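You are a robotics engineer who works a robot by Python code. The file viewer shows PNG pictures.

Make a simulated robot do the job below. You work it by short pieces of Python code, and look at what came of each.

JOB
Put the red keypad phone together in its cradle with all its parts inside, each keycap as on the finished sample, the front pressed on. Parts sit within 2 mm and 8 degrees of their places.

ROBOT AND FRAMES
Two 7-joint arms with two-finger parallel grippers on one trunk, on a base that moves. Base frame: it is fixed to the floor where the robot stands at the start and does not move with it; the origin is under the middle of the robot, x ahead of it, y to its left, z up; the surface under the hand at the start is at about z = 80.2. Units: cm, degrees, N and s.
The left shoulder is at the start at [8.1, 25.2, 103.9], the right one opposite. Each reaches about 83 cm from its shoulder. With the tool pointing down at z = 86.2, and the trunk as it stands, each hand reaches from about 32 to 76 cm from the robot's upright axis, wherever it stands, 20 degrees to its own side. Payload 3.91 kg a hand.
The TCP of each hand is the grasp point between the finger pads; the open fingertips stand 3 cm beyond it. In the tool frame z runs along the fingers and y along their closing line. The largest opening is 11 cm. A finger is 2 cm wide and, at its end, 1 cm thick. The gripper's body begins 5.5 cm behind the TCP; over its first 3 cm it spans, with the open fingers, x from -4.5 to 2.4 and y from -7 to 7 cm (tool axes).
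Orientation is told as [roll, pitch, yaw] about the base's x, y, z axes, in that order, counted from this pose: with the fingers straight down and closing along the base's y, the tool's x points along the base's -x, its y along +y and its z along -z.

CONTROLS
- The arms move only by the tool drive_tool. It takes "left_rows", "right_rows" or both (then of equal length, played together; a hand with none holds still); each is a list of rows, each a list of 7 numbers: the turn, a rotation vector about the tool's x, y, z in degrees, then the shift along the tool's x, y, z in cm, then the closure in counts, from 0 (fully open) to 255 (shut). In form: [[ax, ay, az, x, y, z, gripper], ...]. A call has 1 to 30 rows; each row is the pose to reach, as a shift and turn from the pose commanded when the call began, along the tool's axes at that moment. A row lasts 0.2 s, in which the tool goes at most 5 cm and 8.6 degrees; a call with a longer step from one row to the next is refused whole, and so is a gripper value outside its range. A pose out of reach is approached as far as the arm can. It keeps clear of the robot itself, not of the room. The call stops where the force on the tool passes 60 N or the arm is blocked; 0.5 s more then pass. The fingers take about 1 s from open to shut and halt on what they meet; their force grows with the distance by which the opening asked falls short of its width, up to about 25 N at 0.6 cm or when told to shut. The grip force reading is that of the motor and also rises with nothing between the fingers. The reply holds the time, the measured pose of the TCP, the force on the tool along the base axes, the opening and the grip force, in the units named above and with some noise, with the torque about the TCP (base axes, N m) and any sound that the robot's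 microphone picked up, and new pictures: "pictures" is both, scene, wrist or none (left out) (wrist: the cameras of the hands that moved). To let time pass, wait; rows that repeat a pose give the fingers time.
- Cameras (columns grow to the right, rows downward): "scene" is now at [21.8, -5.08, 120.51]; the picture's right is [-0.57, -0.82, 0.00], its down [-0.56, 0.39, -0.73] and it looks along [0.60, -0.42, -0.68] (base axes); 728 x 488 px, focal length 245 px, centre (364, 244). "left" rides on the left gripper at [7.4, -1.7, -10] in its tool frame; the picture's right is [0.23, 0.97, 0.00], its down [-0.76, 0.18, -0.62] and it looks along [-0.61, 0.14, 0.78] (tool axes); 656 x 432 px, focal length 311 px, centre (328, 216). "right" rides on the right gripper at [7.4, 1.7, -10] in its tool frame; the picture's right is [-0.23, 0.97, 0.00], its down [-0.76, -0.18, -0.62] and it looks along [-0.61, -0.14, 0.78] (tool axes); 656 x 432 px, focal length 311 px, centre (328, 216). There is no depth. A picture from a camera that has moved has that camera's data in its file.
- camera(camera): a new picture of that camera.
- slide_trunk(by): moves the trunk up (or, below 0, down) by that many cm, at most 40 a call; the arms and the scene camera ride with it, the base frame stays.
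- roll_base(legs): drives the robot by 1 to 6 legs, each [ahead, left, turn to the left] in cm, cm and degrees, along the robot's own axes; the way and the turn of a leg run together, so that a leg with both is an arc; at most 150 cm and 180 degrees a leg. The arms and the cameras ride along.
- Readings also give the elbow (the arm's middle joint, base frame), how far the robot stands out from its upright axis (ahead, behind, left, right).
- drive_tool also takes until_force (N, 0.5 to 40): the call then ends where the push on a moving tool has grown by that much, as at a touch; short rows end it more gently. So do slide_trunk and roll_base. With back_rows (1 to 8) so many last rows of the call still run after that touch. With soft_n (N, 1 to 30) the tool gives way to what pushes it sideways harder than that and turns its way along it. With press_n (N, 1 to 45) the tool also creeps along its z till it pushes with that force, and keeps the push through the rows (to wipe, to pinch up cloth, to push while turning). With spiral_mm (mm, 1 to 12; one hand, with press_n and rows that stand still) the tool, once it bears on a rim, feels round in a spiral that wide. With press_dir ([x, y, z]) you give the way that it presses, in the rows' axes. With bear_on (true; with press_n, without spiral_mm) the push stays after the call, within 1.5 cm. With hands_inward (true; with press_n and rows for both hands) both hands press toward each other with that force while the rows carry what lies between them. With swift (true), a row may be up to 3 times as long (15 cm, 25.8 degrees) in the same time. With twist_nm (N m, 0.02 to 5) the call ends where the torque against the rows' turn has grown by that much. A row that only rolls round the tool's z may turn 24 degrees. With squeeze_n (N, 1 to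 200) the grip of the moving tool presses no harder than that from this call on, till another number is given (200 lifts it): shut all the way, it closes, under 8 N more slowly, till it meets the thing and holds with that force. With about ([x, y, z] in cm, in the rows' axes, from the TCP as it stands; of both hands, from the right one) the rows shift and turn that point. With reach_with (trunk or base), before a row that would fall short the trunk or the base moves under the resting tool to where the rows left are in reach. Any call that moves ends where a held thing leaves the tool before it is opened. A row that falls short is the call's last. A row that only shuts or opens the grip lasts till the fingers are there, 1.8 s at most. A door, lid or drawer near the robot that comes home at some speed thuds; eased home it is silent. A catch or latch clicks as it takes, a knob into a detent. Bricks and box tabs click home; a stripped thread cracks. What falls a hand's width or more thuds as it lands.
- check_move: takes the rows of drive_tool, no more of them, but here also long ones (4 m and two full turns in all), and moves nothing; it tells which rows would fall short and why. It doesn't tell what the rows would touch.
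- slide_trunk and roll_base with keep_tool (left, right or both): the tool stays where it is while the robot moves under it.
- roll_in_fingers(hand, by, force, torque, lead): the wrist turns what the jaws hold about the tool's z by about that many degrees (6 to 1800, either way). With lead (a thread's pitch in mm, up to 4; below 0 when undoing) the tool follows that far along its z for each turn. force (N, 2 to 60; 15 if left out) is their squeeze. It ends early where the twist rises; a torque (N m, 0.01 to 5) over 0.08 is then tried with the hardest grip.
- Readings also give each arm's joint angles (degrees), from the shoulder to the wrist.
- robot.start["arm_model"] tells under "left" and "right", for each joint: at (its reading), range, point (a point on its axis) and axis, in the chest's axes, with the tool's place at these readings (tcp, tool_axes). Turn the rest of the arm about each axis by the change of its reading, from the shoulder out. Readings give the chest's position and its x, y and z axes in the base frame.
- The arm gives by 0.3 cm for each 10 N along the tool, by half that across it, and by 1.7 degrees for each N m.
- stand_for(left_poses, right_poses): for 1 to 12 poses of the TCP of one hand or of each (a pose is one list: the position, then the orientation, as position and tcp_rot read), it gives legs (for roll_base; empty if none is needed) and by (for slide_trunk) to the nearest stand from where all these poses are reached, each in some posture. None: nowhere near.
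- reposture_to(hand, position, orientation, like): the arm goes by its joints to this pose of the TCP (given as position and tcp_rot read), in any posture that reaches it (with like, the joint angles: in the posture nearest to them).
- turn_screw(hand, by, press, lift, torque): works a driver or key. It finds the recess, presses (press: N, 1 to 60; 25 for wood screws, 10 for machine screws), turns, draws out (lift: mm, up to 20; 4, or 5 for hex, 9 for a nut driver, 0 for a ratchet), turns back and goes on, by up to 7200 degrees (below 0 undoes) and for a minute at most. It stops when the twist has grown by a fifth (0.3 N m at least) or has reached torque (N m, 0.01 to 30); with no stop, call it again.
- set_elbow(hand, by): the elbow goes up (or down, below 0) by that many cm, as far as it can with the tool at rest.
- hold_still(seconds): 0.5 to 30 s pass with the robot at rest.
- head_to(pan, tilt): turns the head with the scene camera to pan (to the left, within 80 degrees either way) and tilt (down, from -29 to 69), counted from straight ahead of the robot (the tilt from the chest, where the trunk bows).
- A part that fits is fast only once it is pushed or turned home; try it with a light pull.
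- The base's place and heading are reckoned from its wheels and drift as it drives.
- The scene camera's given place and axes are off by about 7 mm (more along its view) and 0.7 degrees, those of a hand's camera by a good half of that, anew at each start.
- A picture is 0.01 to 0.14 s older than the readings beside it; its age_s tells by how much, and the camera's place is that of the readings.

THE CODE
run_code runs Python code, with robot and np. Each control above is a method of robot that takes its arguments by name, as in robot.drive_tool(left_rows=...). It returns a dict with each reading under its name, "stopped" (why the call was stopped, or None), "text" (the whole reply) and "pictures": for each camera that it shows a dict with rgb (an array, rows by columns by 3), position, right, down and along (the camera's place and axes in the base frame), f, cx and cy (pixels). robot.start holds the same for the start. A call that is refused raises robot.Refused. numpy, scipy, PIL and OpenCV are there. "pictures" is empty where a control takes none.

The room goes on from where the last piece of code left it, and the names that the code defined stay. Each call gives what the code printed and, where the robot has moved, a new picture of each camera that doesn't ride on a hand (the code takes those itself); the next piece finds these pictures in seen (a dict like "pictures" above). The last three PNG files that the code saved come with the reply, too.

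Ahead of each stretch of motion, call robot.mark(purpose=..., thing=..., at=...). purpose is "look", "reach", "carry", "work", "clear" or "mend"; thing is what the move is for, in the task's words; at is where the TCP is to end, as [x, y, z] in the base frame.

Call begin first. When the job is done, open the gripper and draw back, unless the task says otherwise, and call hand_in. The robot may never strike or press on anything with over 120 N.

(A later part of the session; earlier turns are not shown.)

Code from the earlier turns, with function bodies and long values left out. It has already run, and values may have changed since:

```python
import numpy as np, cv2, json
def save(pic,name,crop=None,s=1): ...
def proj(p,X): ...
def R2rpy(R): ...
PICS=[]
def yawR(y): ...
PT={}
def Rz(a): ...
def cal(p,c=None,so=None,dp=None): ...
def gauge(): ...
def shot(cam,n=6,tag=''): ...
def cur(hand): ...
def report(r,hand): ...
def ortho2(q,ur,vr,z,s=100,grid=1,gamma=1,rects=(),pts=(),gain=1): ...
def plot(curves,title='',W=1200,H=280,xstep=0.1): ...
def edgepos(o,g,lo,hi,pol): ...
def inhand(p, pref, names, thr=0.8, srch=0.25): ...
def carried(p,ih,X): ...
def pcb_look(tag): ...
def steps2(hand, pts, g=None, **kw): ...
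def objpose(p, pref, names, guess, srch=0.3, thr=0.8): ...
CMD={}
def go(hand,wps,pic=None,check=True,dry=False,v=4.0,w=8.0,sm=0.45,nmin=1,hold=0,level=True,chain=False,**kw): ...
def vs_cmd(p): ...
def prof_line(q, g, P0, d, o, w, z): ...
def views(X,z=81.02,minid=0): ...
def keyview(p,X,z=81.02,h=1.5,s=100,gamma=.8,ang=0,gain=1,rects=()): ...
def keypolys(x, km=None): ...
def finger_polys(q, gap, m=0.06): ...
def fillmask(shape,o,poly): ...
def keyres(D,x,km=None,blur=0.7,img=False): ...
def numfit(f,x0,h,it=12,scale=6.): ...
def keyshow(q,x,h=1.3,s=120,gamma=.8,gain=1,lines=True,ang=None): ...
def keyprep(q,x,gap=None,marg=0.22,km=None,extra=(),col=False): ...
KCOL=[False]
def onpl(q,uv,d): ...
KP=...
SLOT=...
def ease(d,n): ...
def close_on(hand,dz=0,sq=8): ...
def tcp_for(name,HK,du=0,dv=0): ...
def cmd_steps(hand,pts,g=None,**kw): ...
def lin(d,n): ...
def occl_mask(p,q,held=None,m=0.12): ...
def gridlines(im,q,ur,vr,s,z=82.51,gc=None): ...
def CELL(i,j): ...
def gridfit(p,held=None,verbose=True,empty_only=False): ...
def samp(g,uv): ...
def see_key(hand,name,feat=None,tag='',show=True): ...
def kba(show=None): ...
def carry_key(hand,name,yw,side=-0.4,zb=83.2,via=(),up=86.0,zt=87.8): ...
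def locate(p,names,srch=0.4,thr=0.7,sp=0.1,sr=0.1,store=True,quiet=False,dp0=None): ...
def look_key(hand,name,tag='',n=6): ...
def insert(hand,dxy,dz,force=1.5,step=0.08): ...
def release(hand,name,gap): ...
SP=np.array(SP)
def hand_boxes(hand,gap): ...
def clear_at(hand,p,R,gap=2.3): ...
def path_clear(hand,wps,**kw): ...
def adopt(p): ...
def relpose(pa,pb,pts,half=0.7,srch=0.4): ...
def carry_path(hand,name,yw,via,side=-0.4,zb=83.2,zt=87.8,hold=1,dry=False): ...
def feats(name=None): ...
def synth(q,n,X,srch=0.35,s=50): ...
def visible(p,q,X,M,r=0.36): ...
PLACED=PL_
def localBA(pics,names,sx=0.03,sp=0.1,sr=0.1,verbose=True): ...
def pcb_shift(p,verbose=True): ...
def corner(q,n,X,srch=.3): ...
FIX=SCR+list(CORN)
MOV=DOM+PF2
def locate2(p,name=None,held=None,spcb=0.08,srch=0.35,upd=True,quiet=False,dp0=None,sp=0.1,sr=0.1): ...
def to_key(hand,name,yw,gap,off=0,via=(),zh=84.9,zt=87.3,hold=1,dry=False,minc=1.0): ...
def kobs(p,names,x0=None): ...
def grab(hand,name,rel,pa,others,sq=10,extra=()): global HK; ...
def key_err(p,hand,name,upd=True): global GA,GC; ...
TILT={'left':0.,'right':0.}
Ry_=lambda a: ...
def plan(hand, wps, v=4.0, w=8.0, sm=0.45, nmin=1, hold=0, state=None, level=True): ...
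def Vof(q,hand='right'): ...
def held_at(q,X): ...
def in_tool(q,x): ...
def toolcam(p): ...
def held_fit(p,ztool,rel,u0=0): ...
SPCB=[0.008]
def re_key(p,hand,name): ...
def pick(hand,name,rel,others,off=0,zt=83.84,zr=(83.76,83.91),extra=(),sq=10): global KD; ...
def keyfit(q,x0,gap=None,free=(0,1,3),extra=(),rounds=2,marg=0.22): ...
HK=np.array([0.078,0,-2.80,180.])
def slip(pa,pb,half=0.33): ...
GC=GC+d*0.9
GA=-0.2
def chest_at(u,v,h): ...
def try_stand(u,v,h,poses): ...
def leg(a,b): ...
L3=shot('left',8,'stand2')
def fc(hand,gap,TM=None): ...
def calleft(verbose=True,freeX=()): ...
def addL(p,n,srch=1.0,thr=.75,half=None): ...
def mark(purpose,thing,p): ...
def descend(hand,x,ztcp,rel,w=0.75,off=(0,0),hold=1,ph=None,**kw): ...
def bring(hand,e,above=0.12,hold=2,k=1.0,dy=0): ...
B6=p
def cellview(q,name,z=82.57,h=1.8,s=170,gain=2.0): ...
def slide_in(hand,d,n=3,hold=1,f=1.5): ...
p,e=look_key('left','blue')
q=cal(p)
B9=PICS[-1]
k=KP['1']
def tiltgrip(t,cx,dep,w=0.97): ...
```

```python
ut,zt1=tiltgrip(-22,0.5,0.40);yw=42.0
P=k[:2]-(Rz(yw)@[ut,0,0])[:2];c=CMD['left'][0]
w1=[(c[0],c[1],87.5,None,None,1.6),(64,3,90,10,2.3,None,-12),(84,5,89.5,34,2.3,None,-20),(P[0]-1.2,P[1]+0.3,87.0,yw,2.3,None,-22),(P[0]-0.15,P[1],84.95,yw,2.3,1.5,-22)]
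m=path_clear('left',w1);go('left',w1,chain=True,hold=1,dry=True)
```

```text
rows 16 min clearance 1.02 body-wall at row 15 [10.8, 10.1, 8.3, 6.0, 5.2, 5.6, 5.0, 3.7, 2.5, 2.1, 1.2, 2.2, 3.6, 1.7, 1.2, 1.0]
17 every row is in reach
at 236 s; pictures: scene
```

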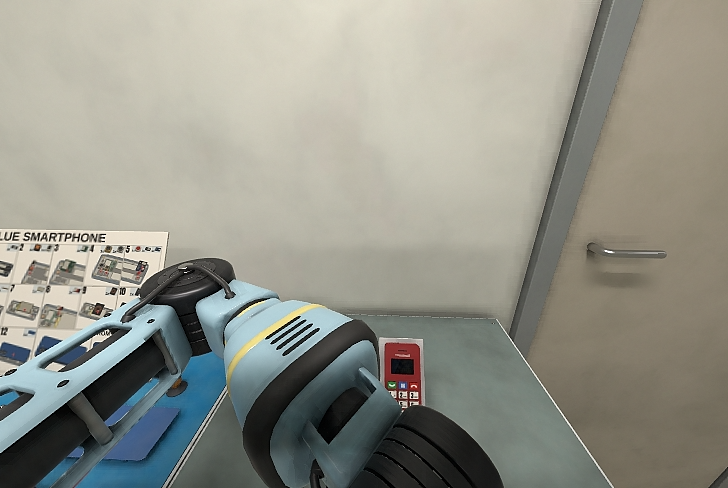

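```python
w1=[(c[0],c[1],87.5,None,None,1.6),(64,4,90,8,2.3,None,-12),(86,7.5,89.5,30,2.3,None,-19),(P[0]-1.2,P[1]+0.8,87.0,yw,2.3,None,-22),(P[0]-0.15,P[1],84.95,yw,2.3,1.5,-22)]
m=path_clear('left',w1);assert m>0.95
mark('reach','keycap 1',(P[0],P[1],83.8));r=go('left',w1,chain=True,hold=1)
p,x=see_key('left','1');K1a=p
```

```text
rows 17 min clearance 1.02 body-wall at row 16 [10.8, 10.2, 8.6, 6.5, 5.7, 6.3, 6.5, 5.4, 4.5, 4.5, 3.6, 2.8, 4.0, 3.1, 1.6, 1.2, 1.0]
left t=240.1 p=[93.04  0.43 85.04] rpy=[  0.2  -22.06] yaw=40.87 gap=2.17 gf=0.0 F=[ 0.7 -0.6  0.1] el=[ 68.  19. 104.] q=[125, 20, -94, 55, -109, 90, -83] 
  key [ 93.458   2.372  81.02  221.809] rms 5.7 tcp [92.901  1.99  85.041] [  0.2  -22.06  41.99] fk z 85.04 raw z 84.92 in tool [  0.665  -0.102  -4.021 179.743] tcp-cmd [0.053 0.298 0.091]
at 240 s; pictures: scene, a.png, b.png
```

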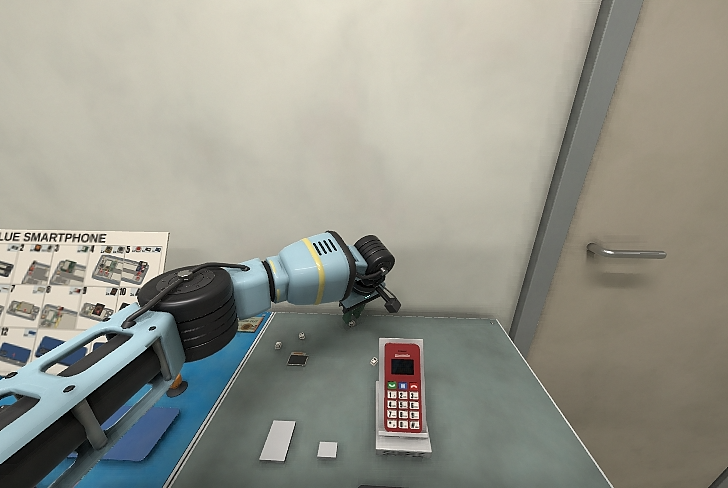

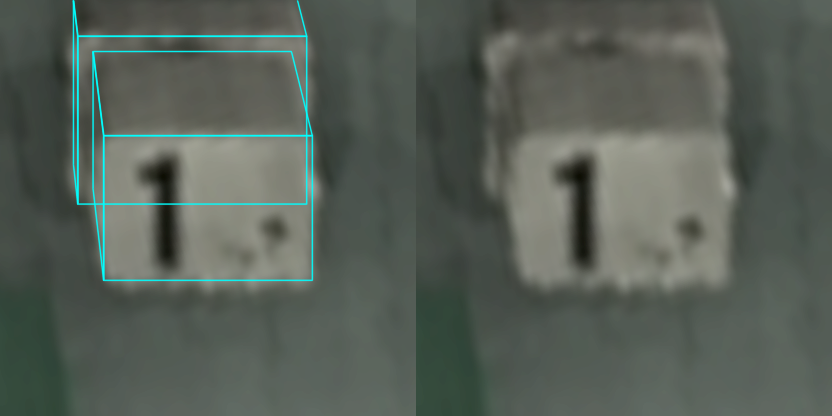

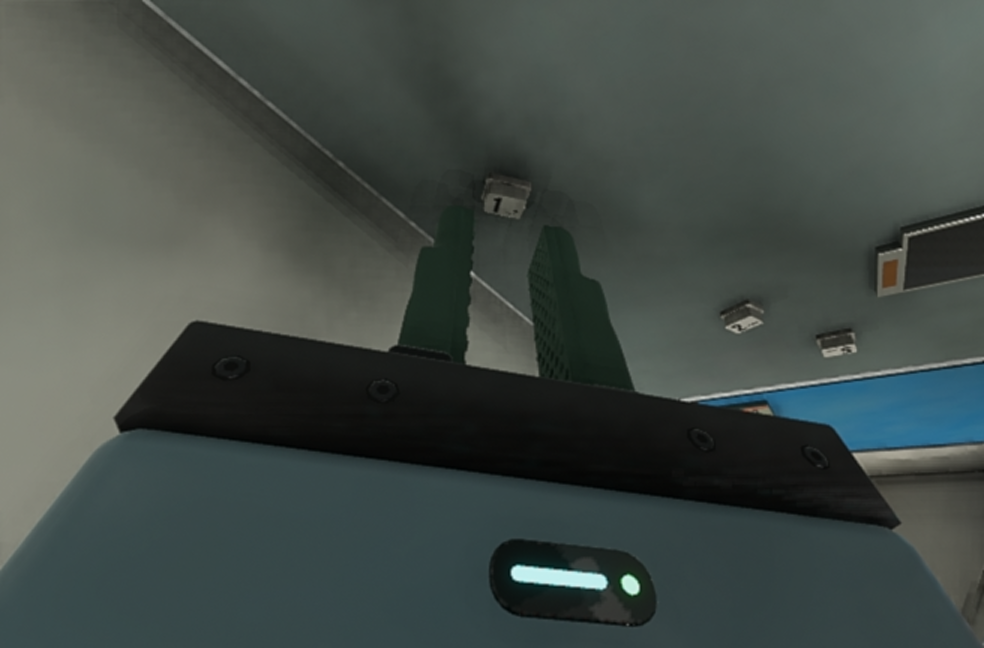

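```python
p=shot('left',8,'1 hover');K1a=p
kobs(p,['1','2','5']);KD=kba([p['id']]);q=adopt(p);print(KP['1'],in_tool(q,KP['1']),p['raw'][0][2],p['tp'][0][2])
r=descend('left',KP['1'],83.80,180,w=0.85,off=(ut,0),until_force=3)
p=shot('left',8,'1 low');K1b=p;kobs(p,['1','2','5']);KD=kba([K1a['id'],p['id']]);q=adopt(p);pre=in_tool(q,KP['1'])
print('in tool',pre.round(3),'want',ut,zt1,'fk z %.3f raw %.3f'%(p['tp'][0][2],p['raw'][0][2]),R2rpy(q['R']).round(2))
KCOL[0]=False;x=KP['1']
save(np.hstack([keyshow(q,x,s=160,gain=1.6),keyshow(q,x,s=160,lines=False,gain=1.6)]),'a.png');save(p,'b.png',s=1.5)
```

```text
152 [('1', [93.46, 2.37, 81.02, 221.85], 5.8), ('2', [88.32, 14.39, 81.02, 293.78], 6.6), ('5', [84.98, 19.07, 81.02, 92.66], 5.3)]
  pic 152 tcp [92.994  1.829 85.016] sd z 0.035
  tcp [92.994  1.829 85.016] tcp-cmd [0.146 0.137 0.066]
[ 93.53906948   2.18775277  81.02       222.05      ] [  0.64160434  -0.10963648  -3.9958295  179.96120768] 85.06634689630302 85.04083345570072
left t=241.1 p=[93.    0.29 83.77] rpy=[  0.13 -22.1 ] yaw=40.82 gap=2.17 gf=0.1 F=[-0.1 -0.1 -0.1] el=[ 67.  19. 103.] q=[124, 20, -95, 55, -109, 89, -83] 
   fk moved [-0.043 -0.142 -1.267] [-0.03 -0.07 -0.08] asked [ 0.024 -0.111 -1.206  0.05 ]
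153 [('1', [93.53, 2.41, 81.02, 221.18], 5.6), ('2', [88.35, 14.45, 81.02, 294.46], 7.0), ('5', [85.01, 19.15, 81.02, 92.17], 7.3)]
  pic 152 tcp [92.992  1.834 85.017] sd z 0.033
  pic 153 tcp [92.915  1.685 83.716] sd z 0.031
  tcp [92.915  1.685 83.716] tcp-cmd [ 0.043  0.104 -0.028]
in tool [   0.8     -0.044   -2.697 -179.939] want 0.7319435731862705 -2.763463636405133 fk z 83.773 raw 83.766 [  0.11 -22.09  41.95]
at 241 s; pictures: scene, a.png, b.png
```

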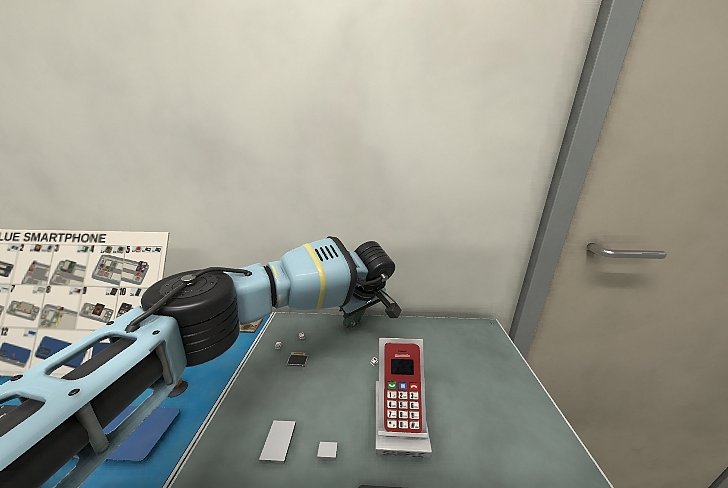

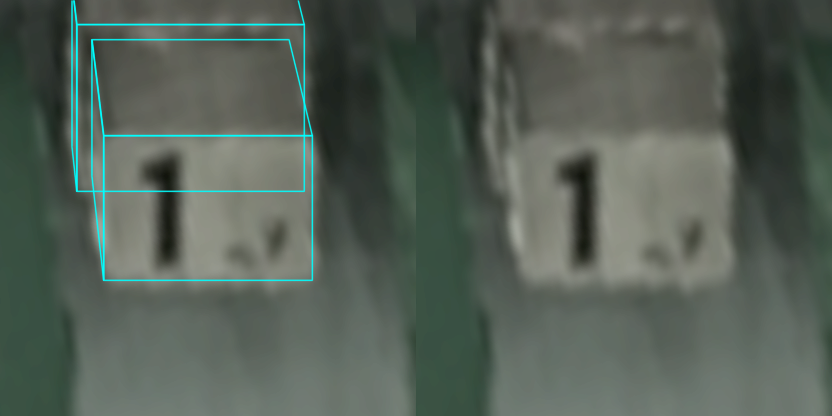

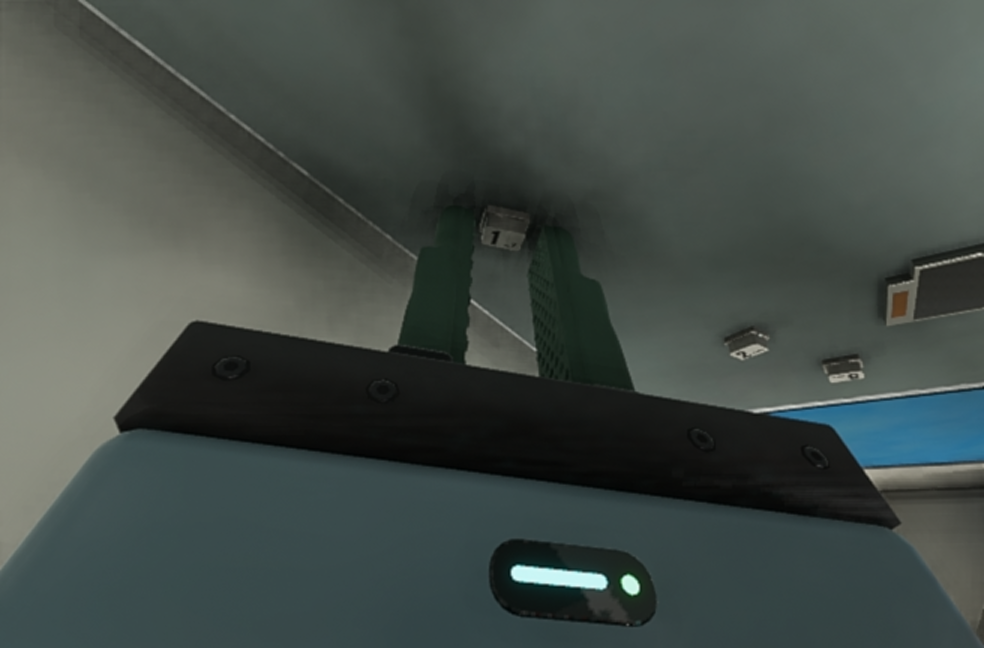

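```python
p,ok=grab('left','1',180,K1b,['2','5'],sq=10);K1c=p;print(HK);save(p,'b.png',s=1.5)
t=toolcam(p);X=np.array(HK[:3]);d=X-t['position'];print('ray slope',d[0]/-d[2],d[1]/-d[2])
```

```text
left t=242.1 p=[93.03  0.33 83.78] rpy=[  0.12 -22.11] yaw=40.93 gap=1.29 gf=8.8 F=[ 0.3 -0.1  0.2] el=[ 67.  19. 103.] q=[124, 20, -95, 55, -109, 89, -83] 
   extra: {'left_mean force': [0.0, 0.22, 0.39]}
   fk moved [0.028 0.04  0.009]
[88.4 14.2 81. ] 0.98 [85.1 18.8 81. ] 0.93 
  moved [0.044 0.015 0.018] res [[-0.02, -0.03], [0.01, 0.03]]
  expected [  0.758  -0.026  -2.716 179.961]
  held [  0.792   0.     -2.716 180.   ] 3.3
  grip ok [  0.768   0.     -2.675 180.   ]
[  0.76822375   0.          -2.6754404  180.        ]
ray slope 1.184051379197634 0.2116897573037385
at 242 s; pictures: scene, a.png, b.png
```

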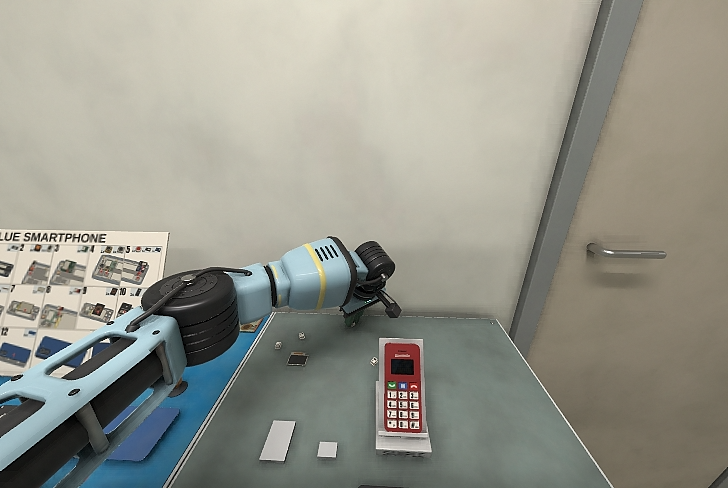

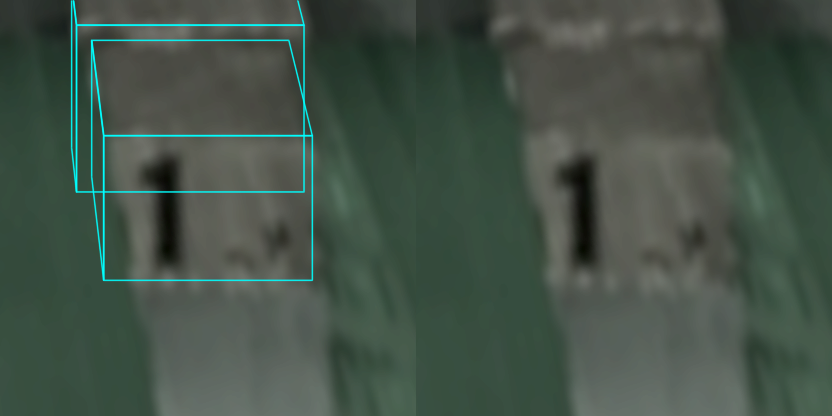

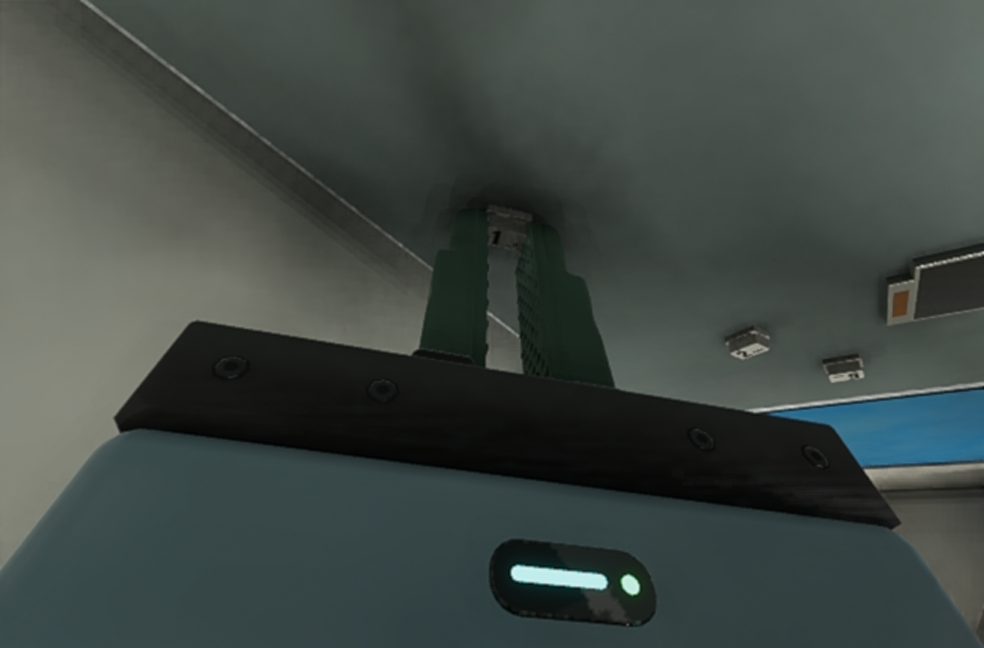

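```python
HK[:3]=(0.791,0,-2.715)
via=[(88,7,89,46,None),(72,10,91,80,None),(58,1,91,150,None)]
carry_path('left','1',180,via,side=0.35,zb=83.35,dry=True)
```

```text
rows 24 min clearance 1.02 body-wall at row 0 [1.0, 1.7, 3.3, 4.0, 3.1, 2.3, 2.1, 2.6, 2.9, 2.6, 2.4, 2.3, 2.3, 2.5, 2.8, 3.4, 4.2, 4.8, 5.1, 5.4, 5.6, 5.8, 5.9, 5.9]
25 every row is in reach
at 242 s; pictures: scene
```

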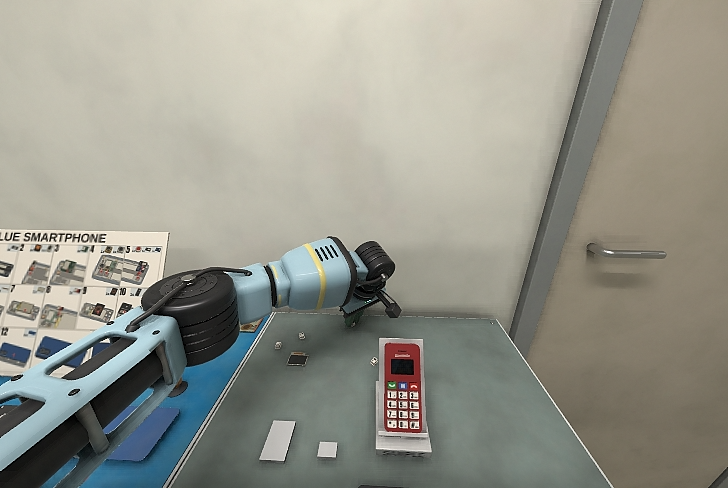

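```python
via=[(88,7.5,89,46,None),(72,11,91.3,80,None),(58,1.5,91.3,150,None)]
r=carry_path('left','1',180,via,side=-0.45,zb=83.35)
SPCB[0]=0.03
p,e=look_key('left','1',n=8);K1d=p;q=cal(p);slip(K1c,p);t,hk=held_fit(p,HK[2],HK[3],HK[0])
save(p,'b.png',s=1.5);save(ortho2(q,(45,60),(-11,-1.5),82.57,s=60,gain=1.4,gamma=.8,pts=[PT[n] for n in FIX+MOV]),'a.png')
```

```text
rows 24 min clearance 1.02 body-wall at row 0 [1.0, 1.7, 3.2, 4.2, 3.6, 2.9, 2.8, 3.3, 3.8, 3.5, 3.2, 3.0, 2.9, 3.1, 3.4, 3.9, 4.6, 5.1, 5.3, 5.4, 5.7, 5.8, 5.9, 5.9]
left t=247.3 p=[52.12 -5.61 86.87] rpy=[ -0.18 -21.92] yaw=178.43 gap=1.29 gf=8.2 F=[ 0.4 -0.5  0.6] el=[ 67.  23. 113.] q=[143, 25, -110, 119, -57, 67, 100] 
located 155 dp [ 0.106  0.063  0.021 -0.003 -0.076 -0.148] fix 4 pcb 7 rms 0.10 pcb shift [0.02  0.034 0.054]  dropped []
  grid shift [0 0] turn -0.0 U [] V []
  tcp [52.213 -4.785 86.89 ] [ -0.16   0.15 179.33] | to cell [-0.035  0.266 -0.803] dyaw 0.47 | tcp-cmd [0.026 0.167 0.025] GC [50.07  -6.215] -0.2
  slip in fingers [-0.051  0.     0.   ] 0.98
  held [  0.753   0.     -2.715 180.   ] 6.9
at 247 s; pictures: scene, b.png, a.png
```

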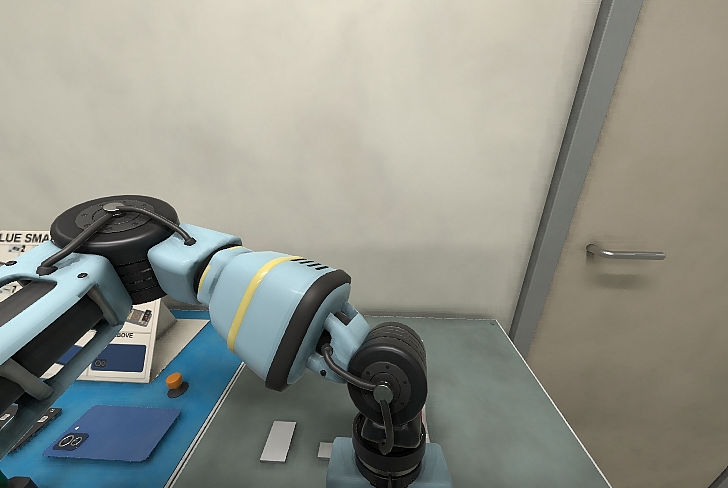

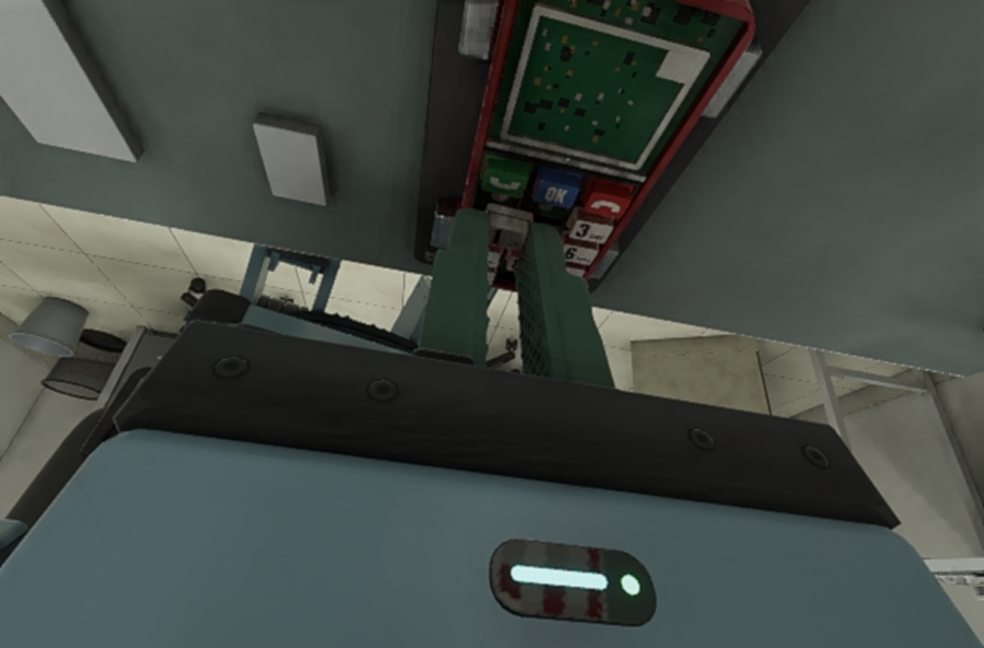

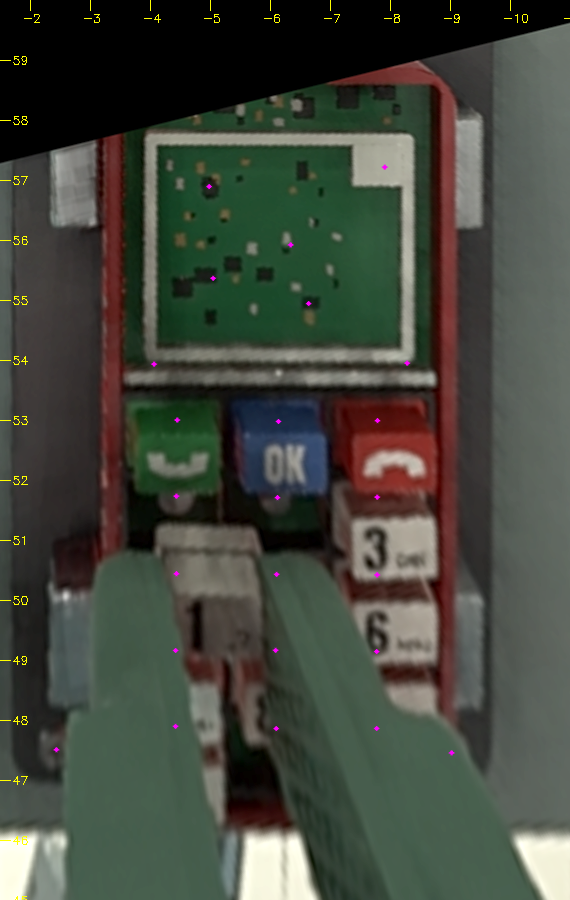

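```python
GC=GC+np.array([0.01,0.055]);HK[:3]=(0.775,0,-2.74)
def fit_seated(p,names):
    q=cal(p);out=[]
    for n in names:
        KCOL[0]=n in('green','red','blue');x,e=keyfit(q,PLACED[n],gap=p['gap'],marg=0.1);c=CELL(*SLOT[n])
        print('  ',n,x.round(3),round(e,1),'vs placed',(x-PLACED[n])[:2].round(3),'vs cell',(x[:2]-c).round(3));out.append(x)
    return out
xs=fit_seated(K1d,['green','blue','red','3'])
q=cal(K1d)
rects=[(*CELL(i,j),GA,.6,.8,82.57) for i in(0,1) for j in(0,1,2)]
save(ortho2(q,(50,54.3),(-9.3,-3),82.57,s=170,gain=2.2,gamma=.6,rects=rects),'a.png')
save(ortho2(q,(50,54.3),(-9.3,-3),82.57,s=170,gain=2.2,gamma=.6),'b.png')
```

```text
green [52.788 -4.389 83.07   0.411] 5.9 vs placed [0.047 0.177] vs cell [0.061 0.06 ]
   blue [52.775 -6.101 83.07  -0.094] 6.1 vs placed [0.015 0.013] vs cell [0.055 0.068]
   red [52.77  -7.845 83.07   0.649] 8.3 vs placed [0.056 0.11 ] vs cell [0.055 0.044]
   3 [51.391 -7.863 83.07   0.322] 17.2 vs placed [0.032 0.127] vs cell [-0.004  0.022]
at 247 s; pictures: a.png, b.png
```

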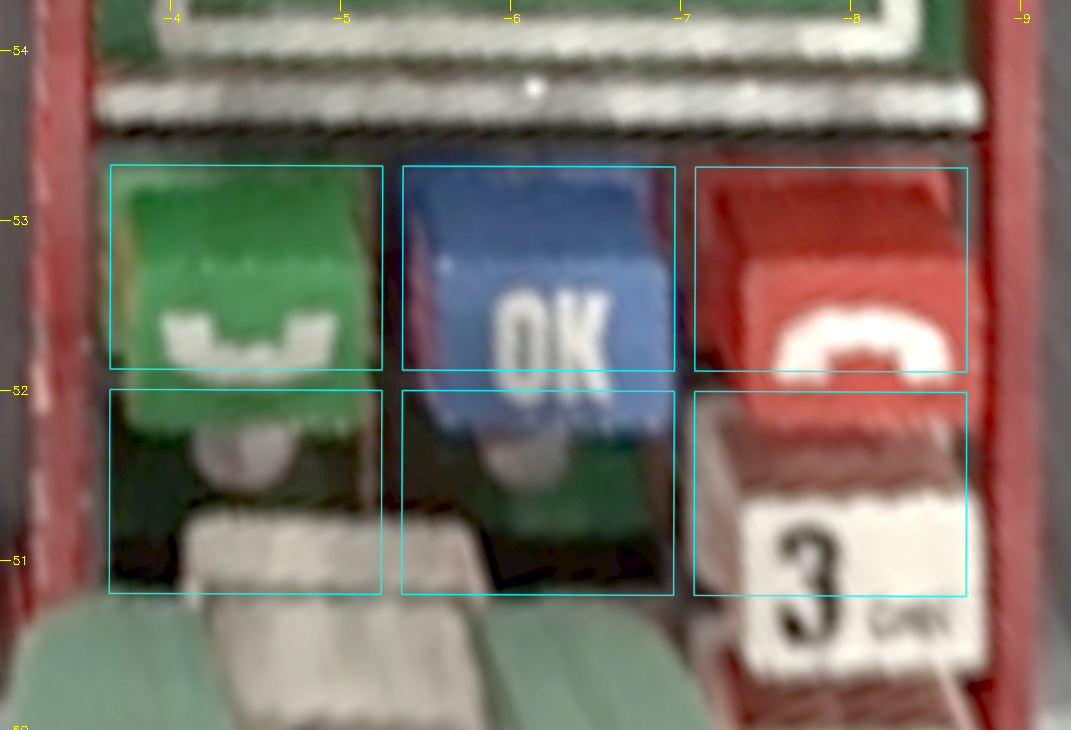

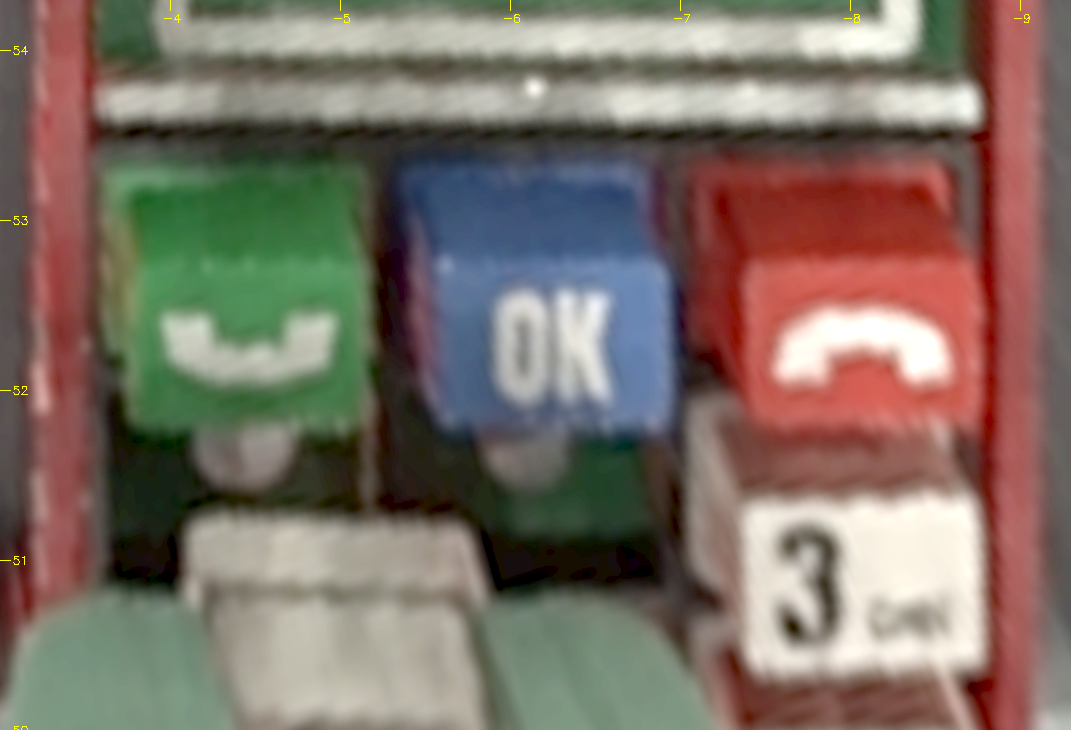

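```python
GC=GC+np.array([0.025,0.035])
for n,x in zip(['green','blue','red'],xs): PLACED[n]=x
e=key_err(K1d,'left','1')
r=bring('left',e+[0,0.08,0],above=0.14,dy=0.35)
p,e=look_key('left','1',n=8);K1e=p;q=cal(p);slip(K1d,p);xs=fit_seated(p,['green','blue','red'])
rects=[(*CELL(i,j),GA,.6,.8,82.57) for i in(0,1) for j in(0,1,2)]
save(ortho2(q,(50,54.3),(-9.3,-3),82.57,s=170,gain=2.2,gamma=.6,rects=rects),'a.png')
```

```text
grid shift [0. 0.] turn -0.0 U [] V [-0.13]
  tcp [52.213 -4.785 86.89 ] [ -0.16   0.15 179.33] | to cell [-0.016  0.356 -0.778] dyaw 0.47 | tcp-cmd [0.026 0.167 0.025] GC [50.106 -6.125] -0.2
left t=248.2 p=[52.12 -5.07 86.16] rpy=[ -0.2  -21.91] yaw=178.98 gap=1.29 gf=9.0 F=[-0.6  0.3 -0.8] el=[ 66.  23. 113.] q=[143, 26, -110, 120, -58, 66, 101] 
   extra: {'left_mean force': [-0.25, 0.01, -0.11]}
   fk moved [-0.002  0.539 -0.711] [ 0.02 -0.01  0.54] asked [-0.016  0.436 -0.638  0.35 ]
located 156 dp [ 0.067  0.067  0.001  0.014 -0.072 -0.175] fix 4 pcb 7 rms 0.15 pcb shift [0.018 0.041 0.007] (taken) dropped []
  grid shift [0.   0.01] turn -0.0 U [] V [-0.12]
  tcp [52.162 -4.244 86.159] [ -0.2    0.16 179.84] | to cell [ 0.035 -0.174 -0.047] dyaw -0.04 | tcp-cmd [-0.009  0.272 -0.068] GC [50.106 -6.119] -0.2
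  slip in fingers [0.01  0.001 0.   ] 0.99
   green [52.774 -4.404 83.07  -0.175] 4.7 vs placed [-0.014 -0.015] vs cell [0.022 0.004]
   blue [52.764 -6.098 83.07   0.217] 6.9 vs placed [-0.011  0.003] vs cell [0.019 0.03 ]
   red [52.764 -7.839 83.07  -0.354] 8.8 vs placed [-0.006  0.006] vs cell [0.024 0.009]
at 248 s; pictures: scene, a.png
```

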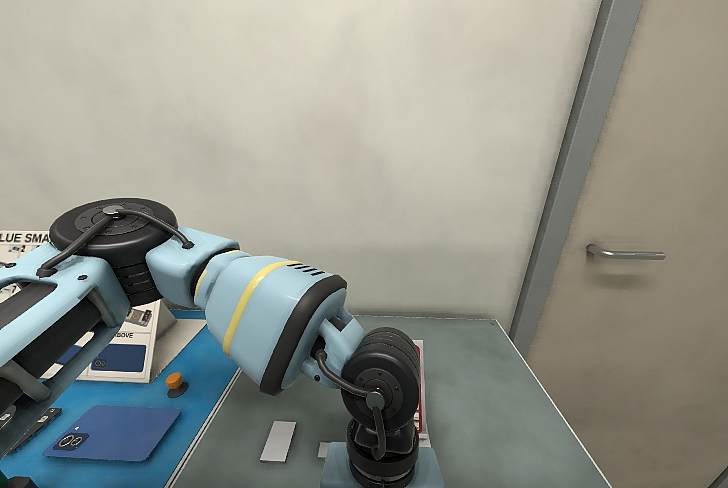

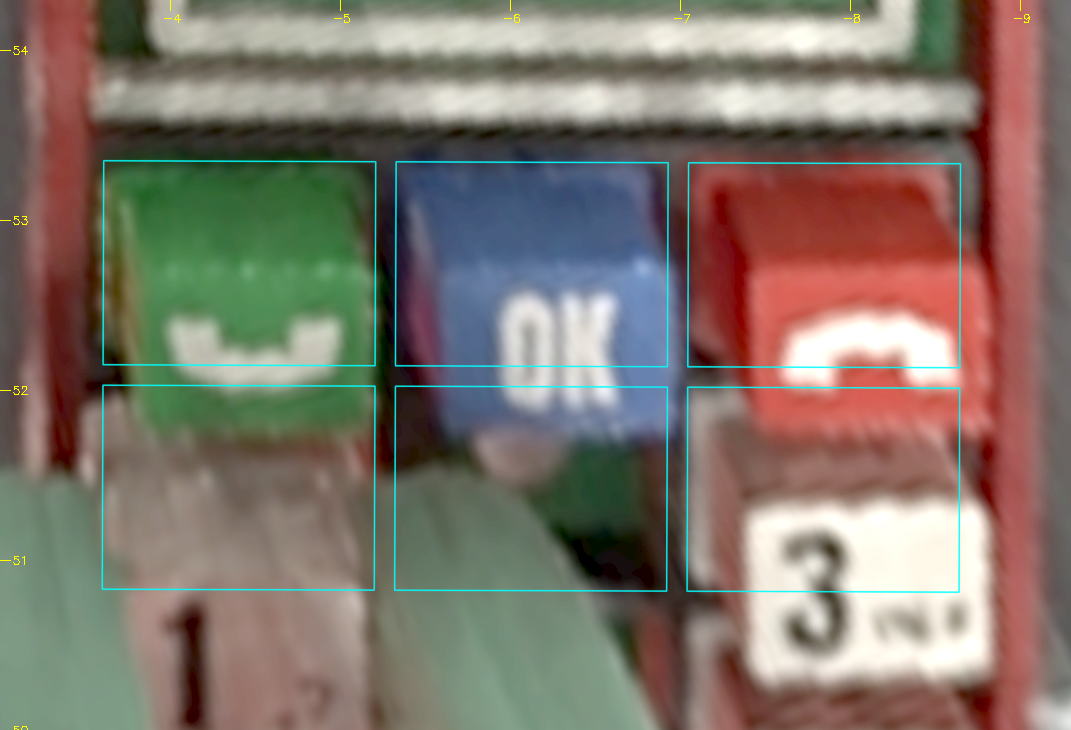

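```python
r=slide_in('left',(0.03,-0.2),3,2)
SPCB[0]=0.04
p,e=look_key('left','1',n=8);K1f=p;q=cal(p);slip(K1e,p);xs=fit_seated(p,['green','blue','red'])
rects=[(*CELL(i,j),GA,.6,.8,82.57) for i in(0,1) for j in(0,1,2)]
save(ortho2(q,(50,54.3),(-9.3,-3),82.57,s=170,gain=2.2,gamma=.6,rects=rects),'a.png')
```

```text
left t=249.4 p=[52.14 -5.22 85.93] rpy=[ -0.27 -21.94] yaw=179.00 gap=1.29 gf=8.7 F=[-0.6 -1.3  0. ] el=[ 67.  23. 113.] q=[142, 26, -110, 120, -58, 66, 101] 
   extra: {'left_mean force': [0.2, 0.09, 0.1]}
   fk moved [ 0.022 -0.148 -0.23 ] [ 0.06  0.03 -0.  ] asked [ 0.03 -0.2   0.    0.  ]
located 157 dp [ 0.076  0.056  0.054 -0.069 -0.108 -0.145] fix 4 pcb 7 rms 0.16 pcb shift [ 0.018 -0.008  0.055]  dropped []
  grid shift [0 0] turn -0.0 U [] V []
  tcp [52.197 -4.402 85.982] [ -0.18   0.17 179.87] | to cell [-0.    -0.015  0.13 ] dyaw -0.07 | tcp-cmd [-0.005  0.314 -0.245] GC [50.106 -6.119] -0.2
  slip in fingers [0.004 0.002 0.   ] 1.0
   green [52.799 -4.401 83.07   0.839] 4.4 vs placed [ 0.011 -0.012] vs cell [0.047 0.007]
   blue [52.79  -6.111 83.07  -0.016] 5.9 vs placed [ 0.015 -0.011] vs cell [0.045 0.017]
   red [52.785 -7.837 83.07   0.697] 9.2 vs placed [0.015 0.009] vs cell [0.045 0.011]
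at 249 s; pictures: scene, a.png
```

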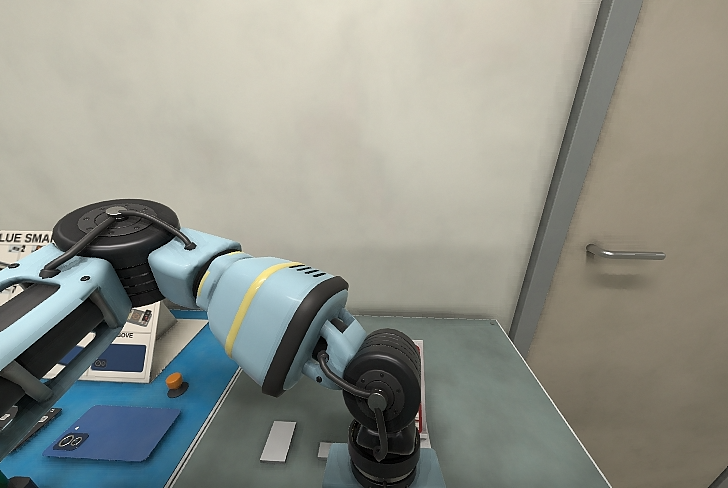

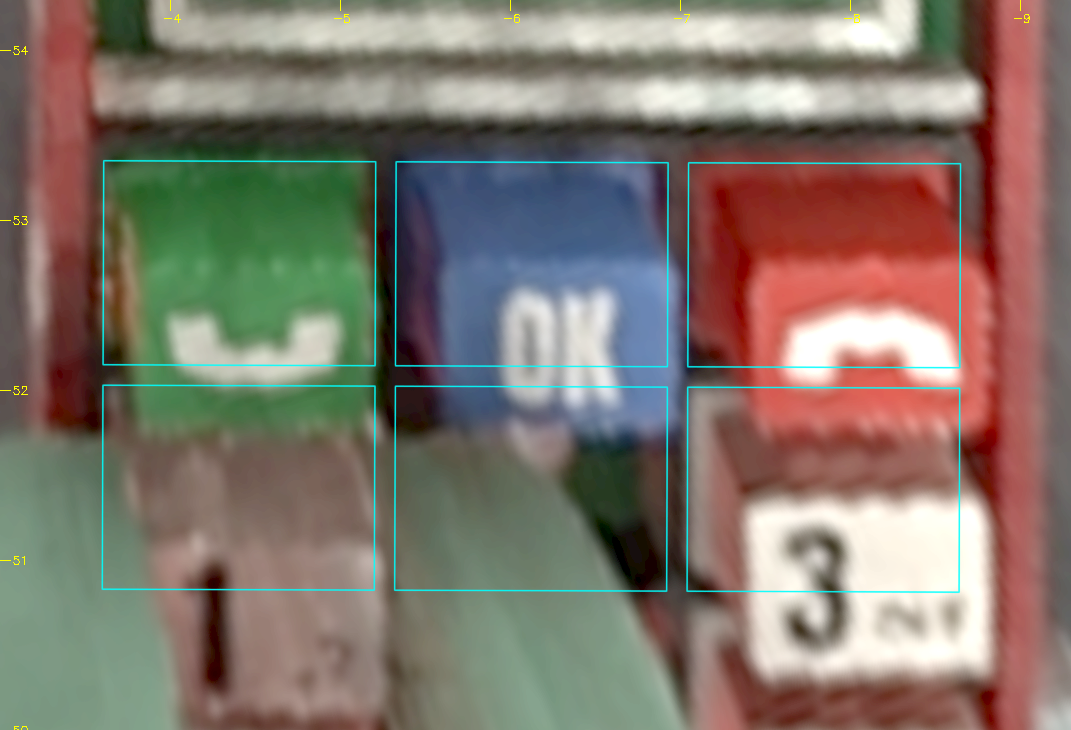

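```python
out=release('left','1',1.8);K1g=PICS[-1];q=cal(K1g)
xs=fit_seated(K1g,['green','blue','red'])
save(ortho2(q,(49,54.3),(-9.3,-3),83.07,s=150,gain=1.8,gamma=.7,rects=[(*CELL(i,j),GA,.45,.65,83.07) for i in(0,1) for j in(0,1,2)]),'b.png')
```

```text
left t=250.0 p=[52.14 -5.25 85.94] rpy=[ -0.17 -21.96] yaw=179.00 gap=1.76 gf=0.0 F=[ 0.6 -0.3  0.5] el=[ 66.  23. 113.] q=[142, 26, -110, 120, -58, 66, 101] 
   extra: {'left_mean force': [0.05, -0.19, 0.05]}
located 158 dp [ 0.085  0.102  0.026 -0.019 -0.075 -0.139] fix 4 pcb 7 rms 0.12 pcb shift [0.012 0.003 0.103]  dropped []
  grid shift [0 0] turn -0.0 U [] V []
  placed [51.423 -4.405 83.07   0.617] 13.6 off cell [-0.008 -0.001] tcp [52.198 -4.387 85.965] tcp-cmd [-0.003  0.329 -0.262]
   green [52.784 -4.388 83.07  -0.085] 5.1 vs placed [-0.004  0.002] vs cell [0.032 0.021]
   blue [52.781 -6.094 83.07  -0.14 ] 5.7 vs placed [0.006 0.006] vs cell [0.035 0.034]
   red [52.77  -7.848 83.07   0.262] 8.4 vs placed [ 0.    -0.002] vs cell [0.03 0.  ]
at 250 s; pictures: scene, a.png, b.png
```

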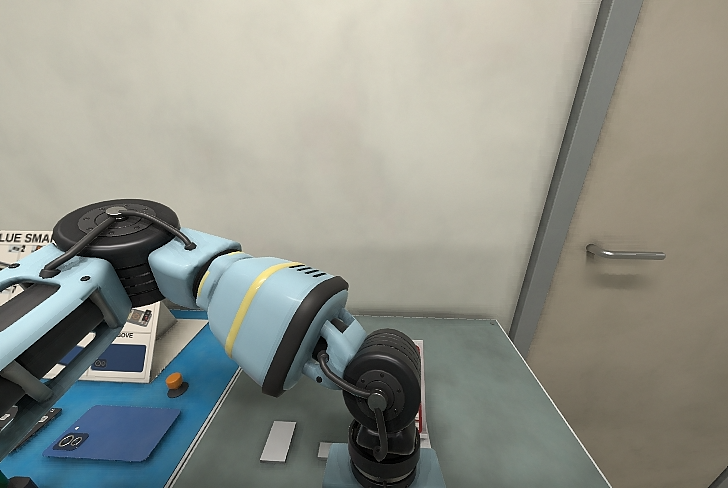

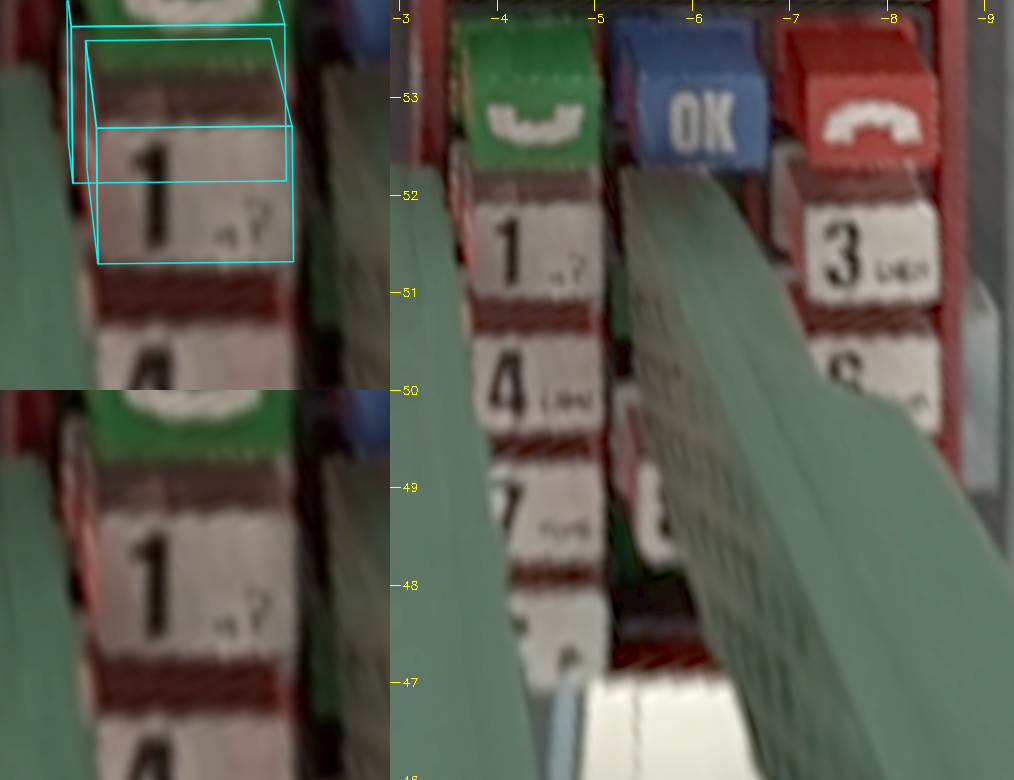

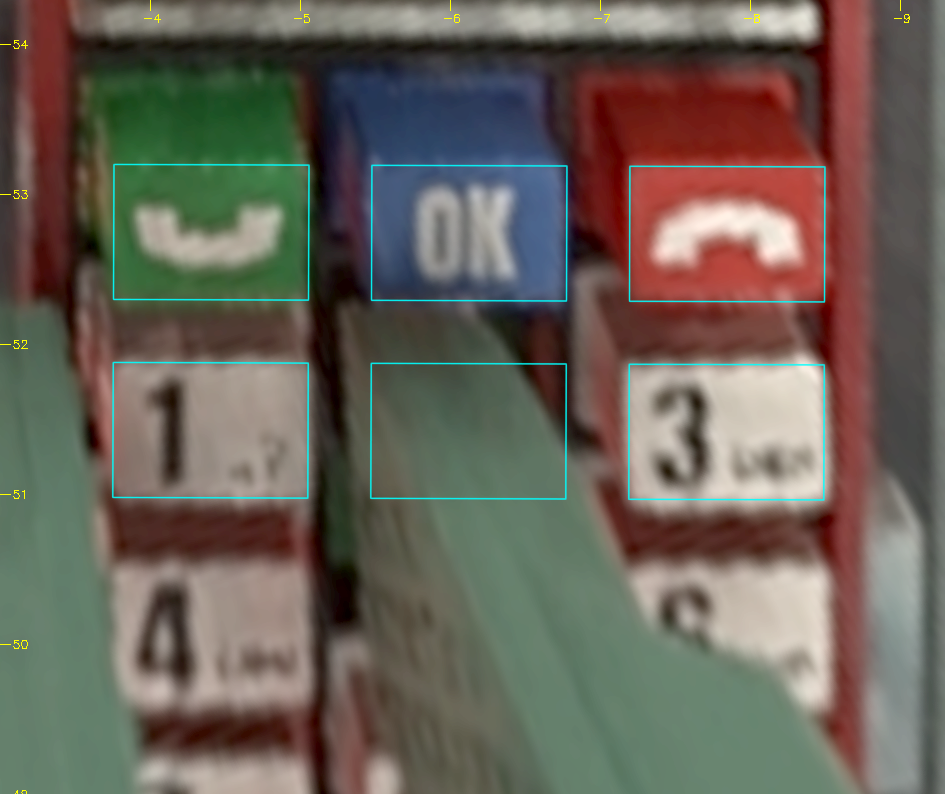

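```python
def resync(hand):
    c=CMD[hand];z=cur(hand)[0][2];print('cmd z',c[0][2],'->',z);CMD[hand]=(np.r_[c[0][:2],z],c[1])
resync('left')
k=KP['#'];yw=228.;tl=-6
tc=3.02*np.sin(np.radians(6));ut=tc+0.36;zt=-3.02*np.cos(np.radians(6))+0.36*np.tan(np.radians(6))+0.26;print(ut,zt)
P=k[:2]-(Rz(yw)@[ut,0,0])[:2];c=CMD['left'][0]
wh=[(c[0],c[1],87.4,None,None,1.6),(58,3,90,190,2.3,None,-16),(79,5.5,89.5,222,2.3,None,-8),(P[0]+0.7,P[1]+1.0,87.2,yw,2.3,None,tl),(P[0]+.1,P[1]+.1,84.95,yw,2.3,1.5,tl)]
m=path_clear('left',wh);go('left',wh,chain=True,hold=1,dry=True)
print(clear_at('left',np.r_[P,81.02-zt],yawR(yw)@Ry_(tl)), SP.min(0),SP.max(0))
# show the sample model over two views
ims=[]
for pp in(PICS[2],L3,PICS[107]):
    q=cal(pp);im=np.ascontiguousarray(cv2.resize(pp['rgb'],None,fx=1.5,fy=1.5));S=SP[::3];ok=(S-q['position'])@q['along']>1
    for u_,v_ in proj(q,S[ok]):
        if 0<u_<656 and 0<v_<432: im[int(v_*1.5),int(u_*1.5)]=(0,255,255)
    ims.append(im)
save(np.vstack(ims[:2]),'a.png');save(ims[2],'b.png')
```

```text
cmd z 85.94537618408631 -> 85.93920123424297
0.6756759590683135 -2.7056185993165416
rows 15 min clearance 1.94 box-sample at row 14 [5.5, 5.8, 6.6, 8.6, 7.7, 6.5, 5.6, 4.8, 5.2, 5.4, 4.6, 3.0, 2.2, 2.0, 1.9]
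16 every row is in reach
(np.float64(1.9266156675023673), 'box-sample') [ 64.6    -12.2255  81.    ] [76.2      -3.9415   93.204315]
at 250 s; pictures: scene, a.png, b.png
```

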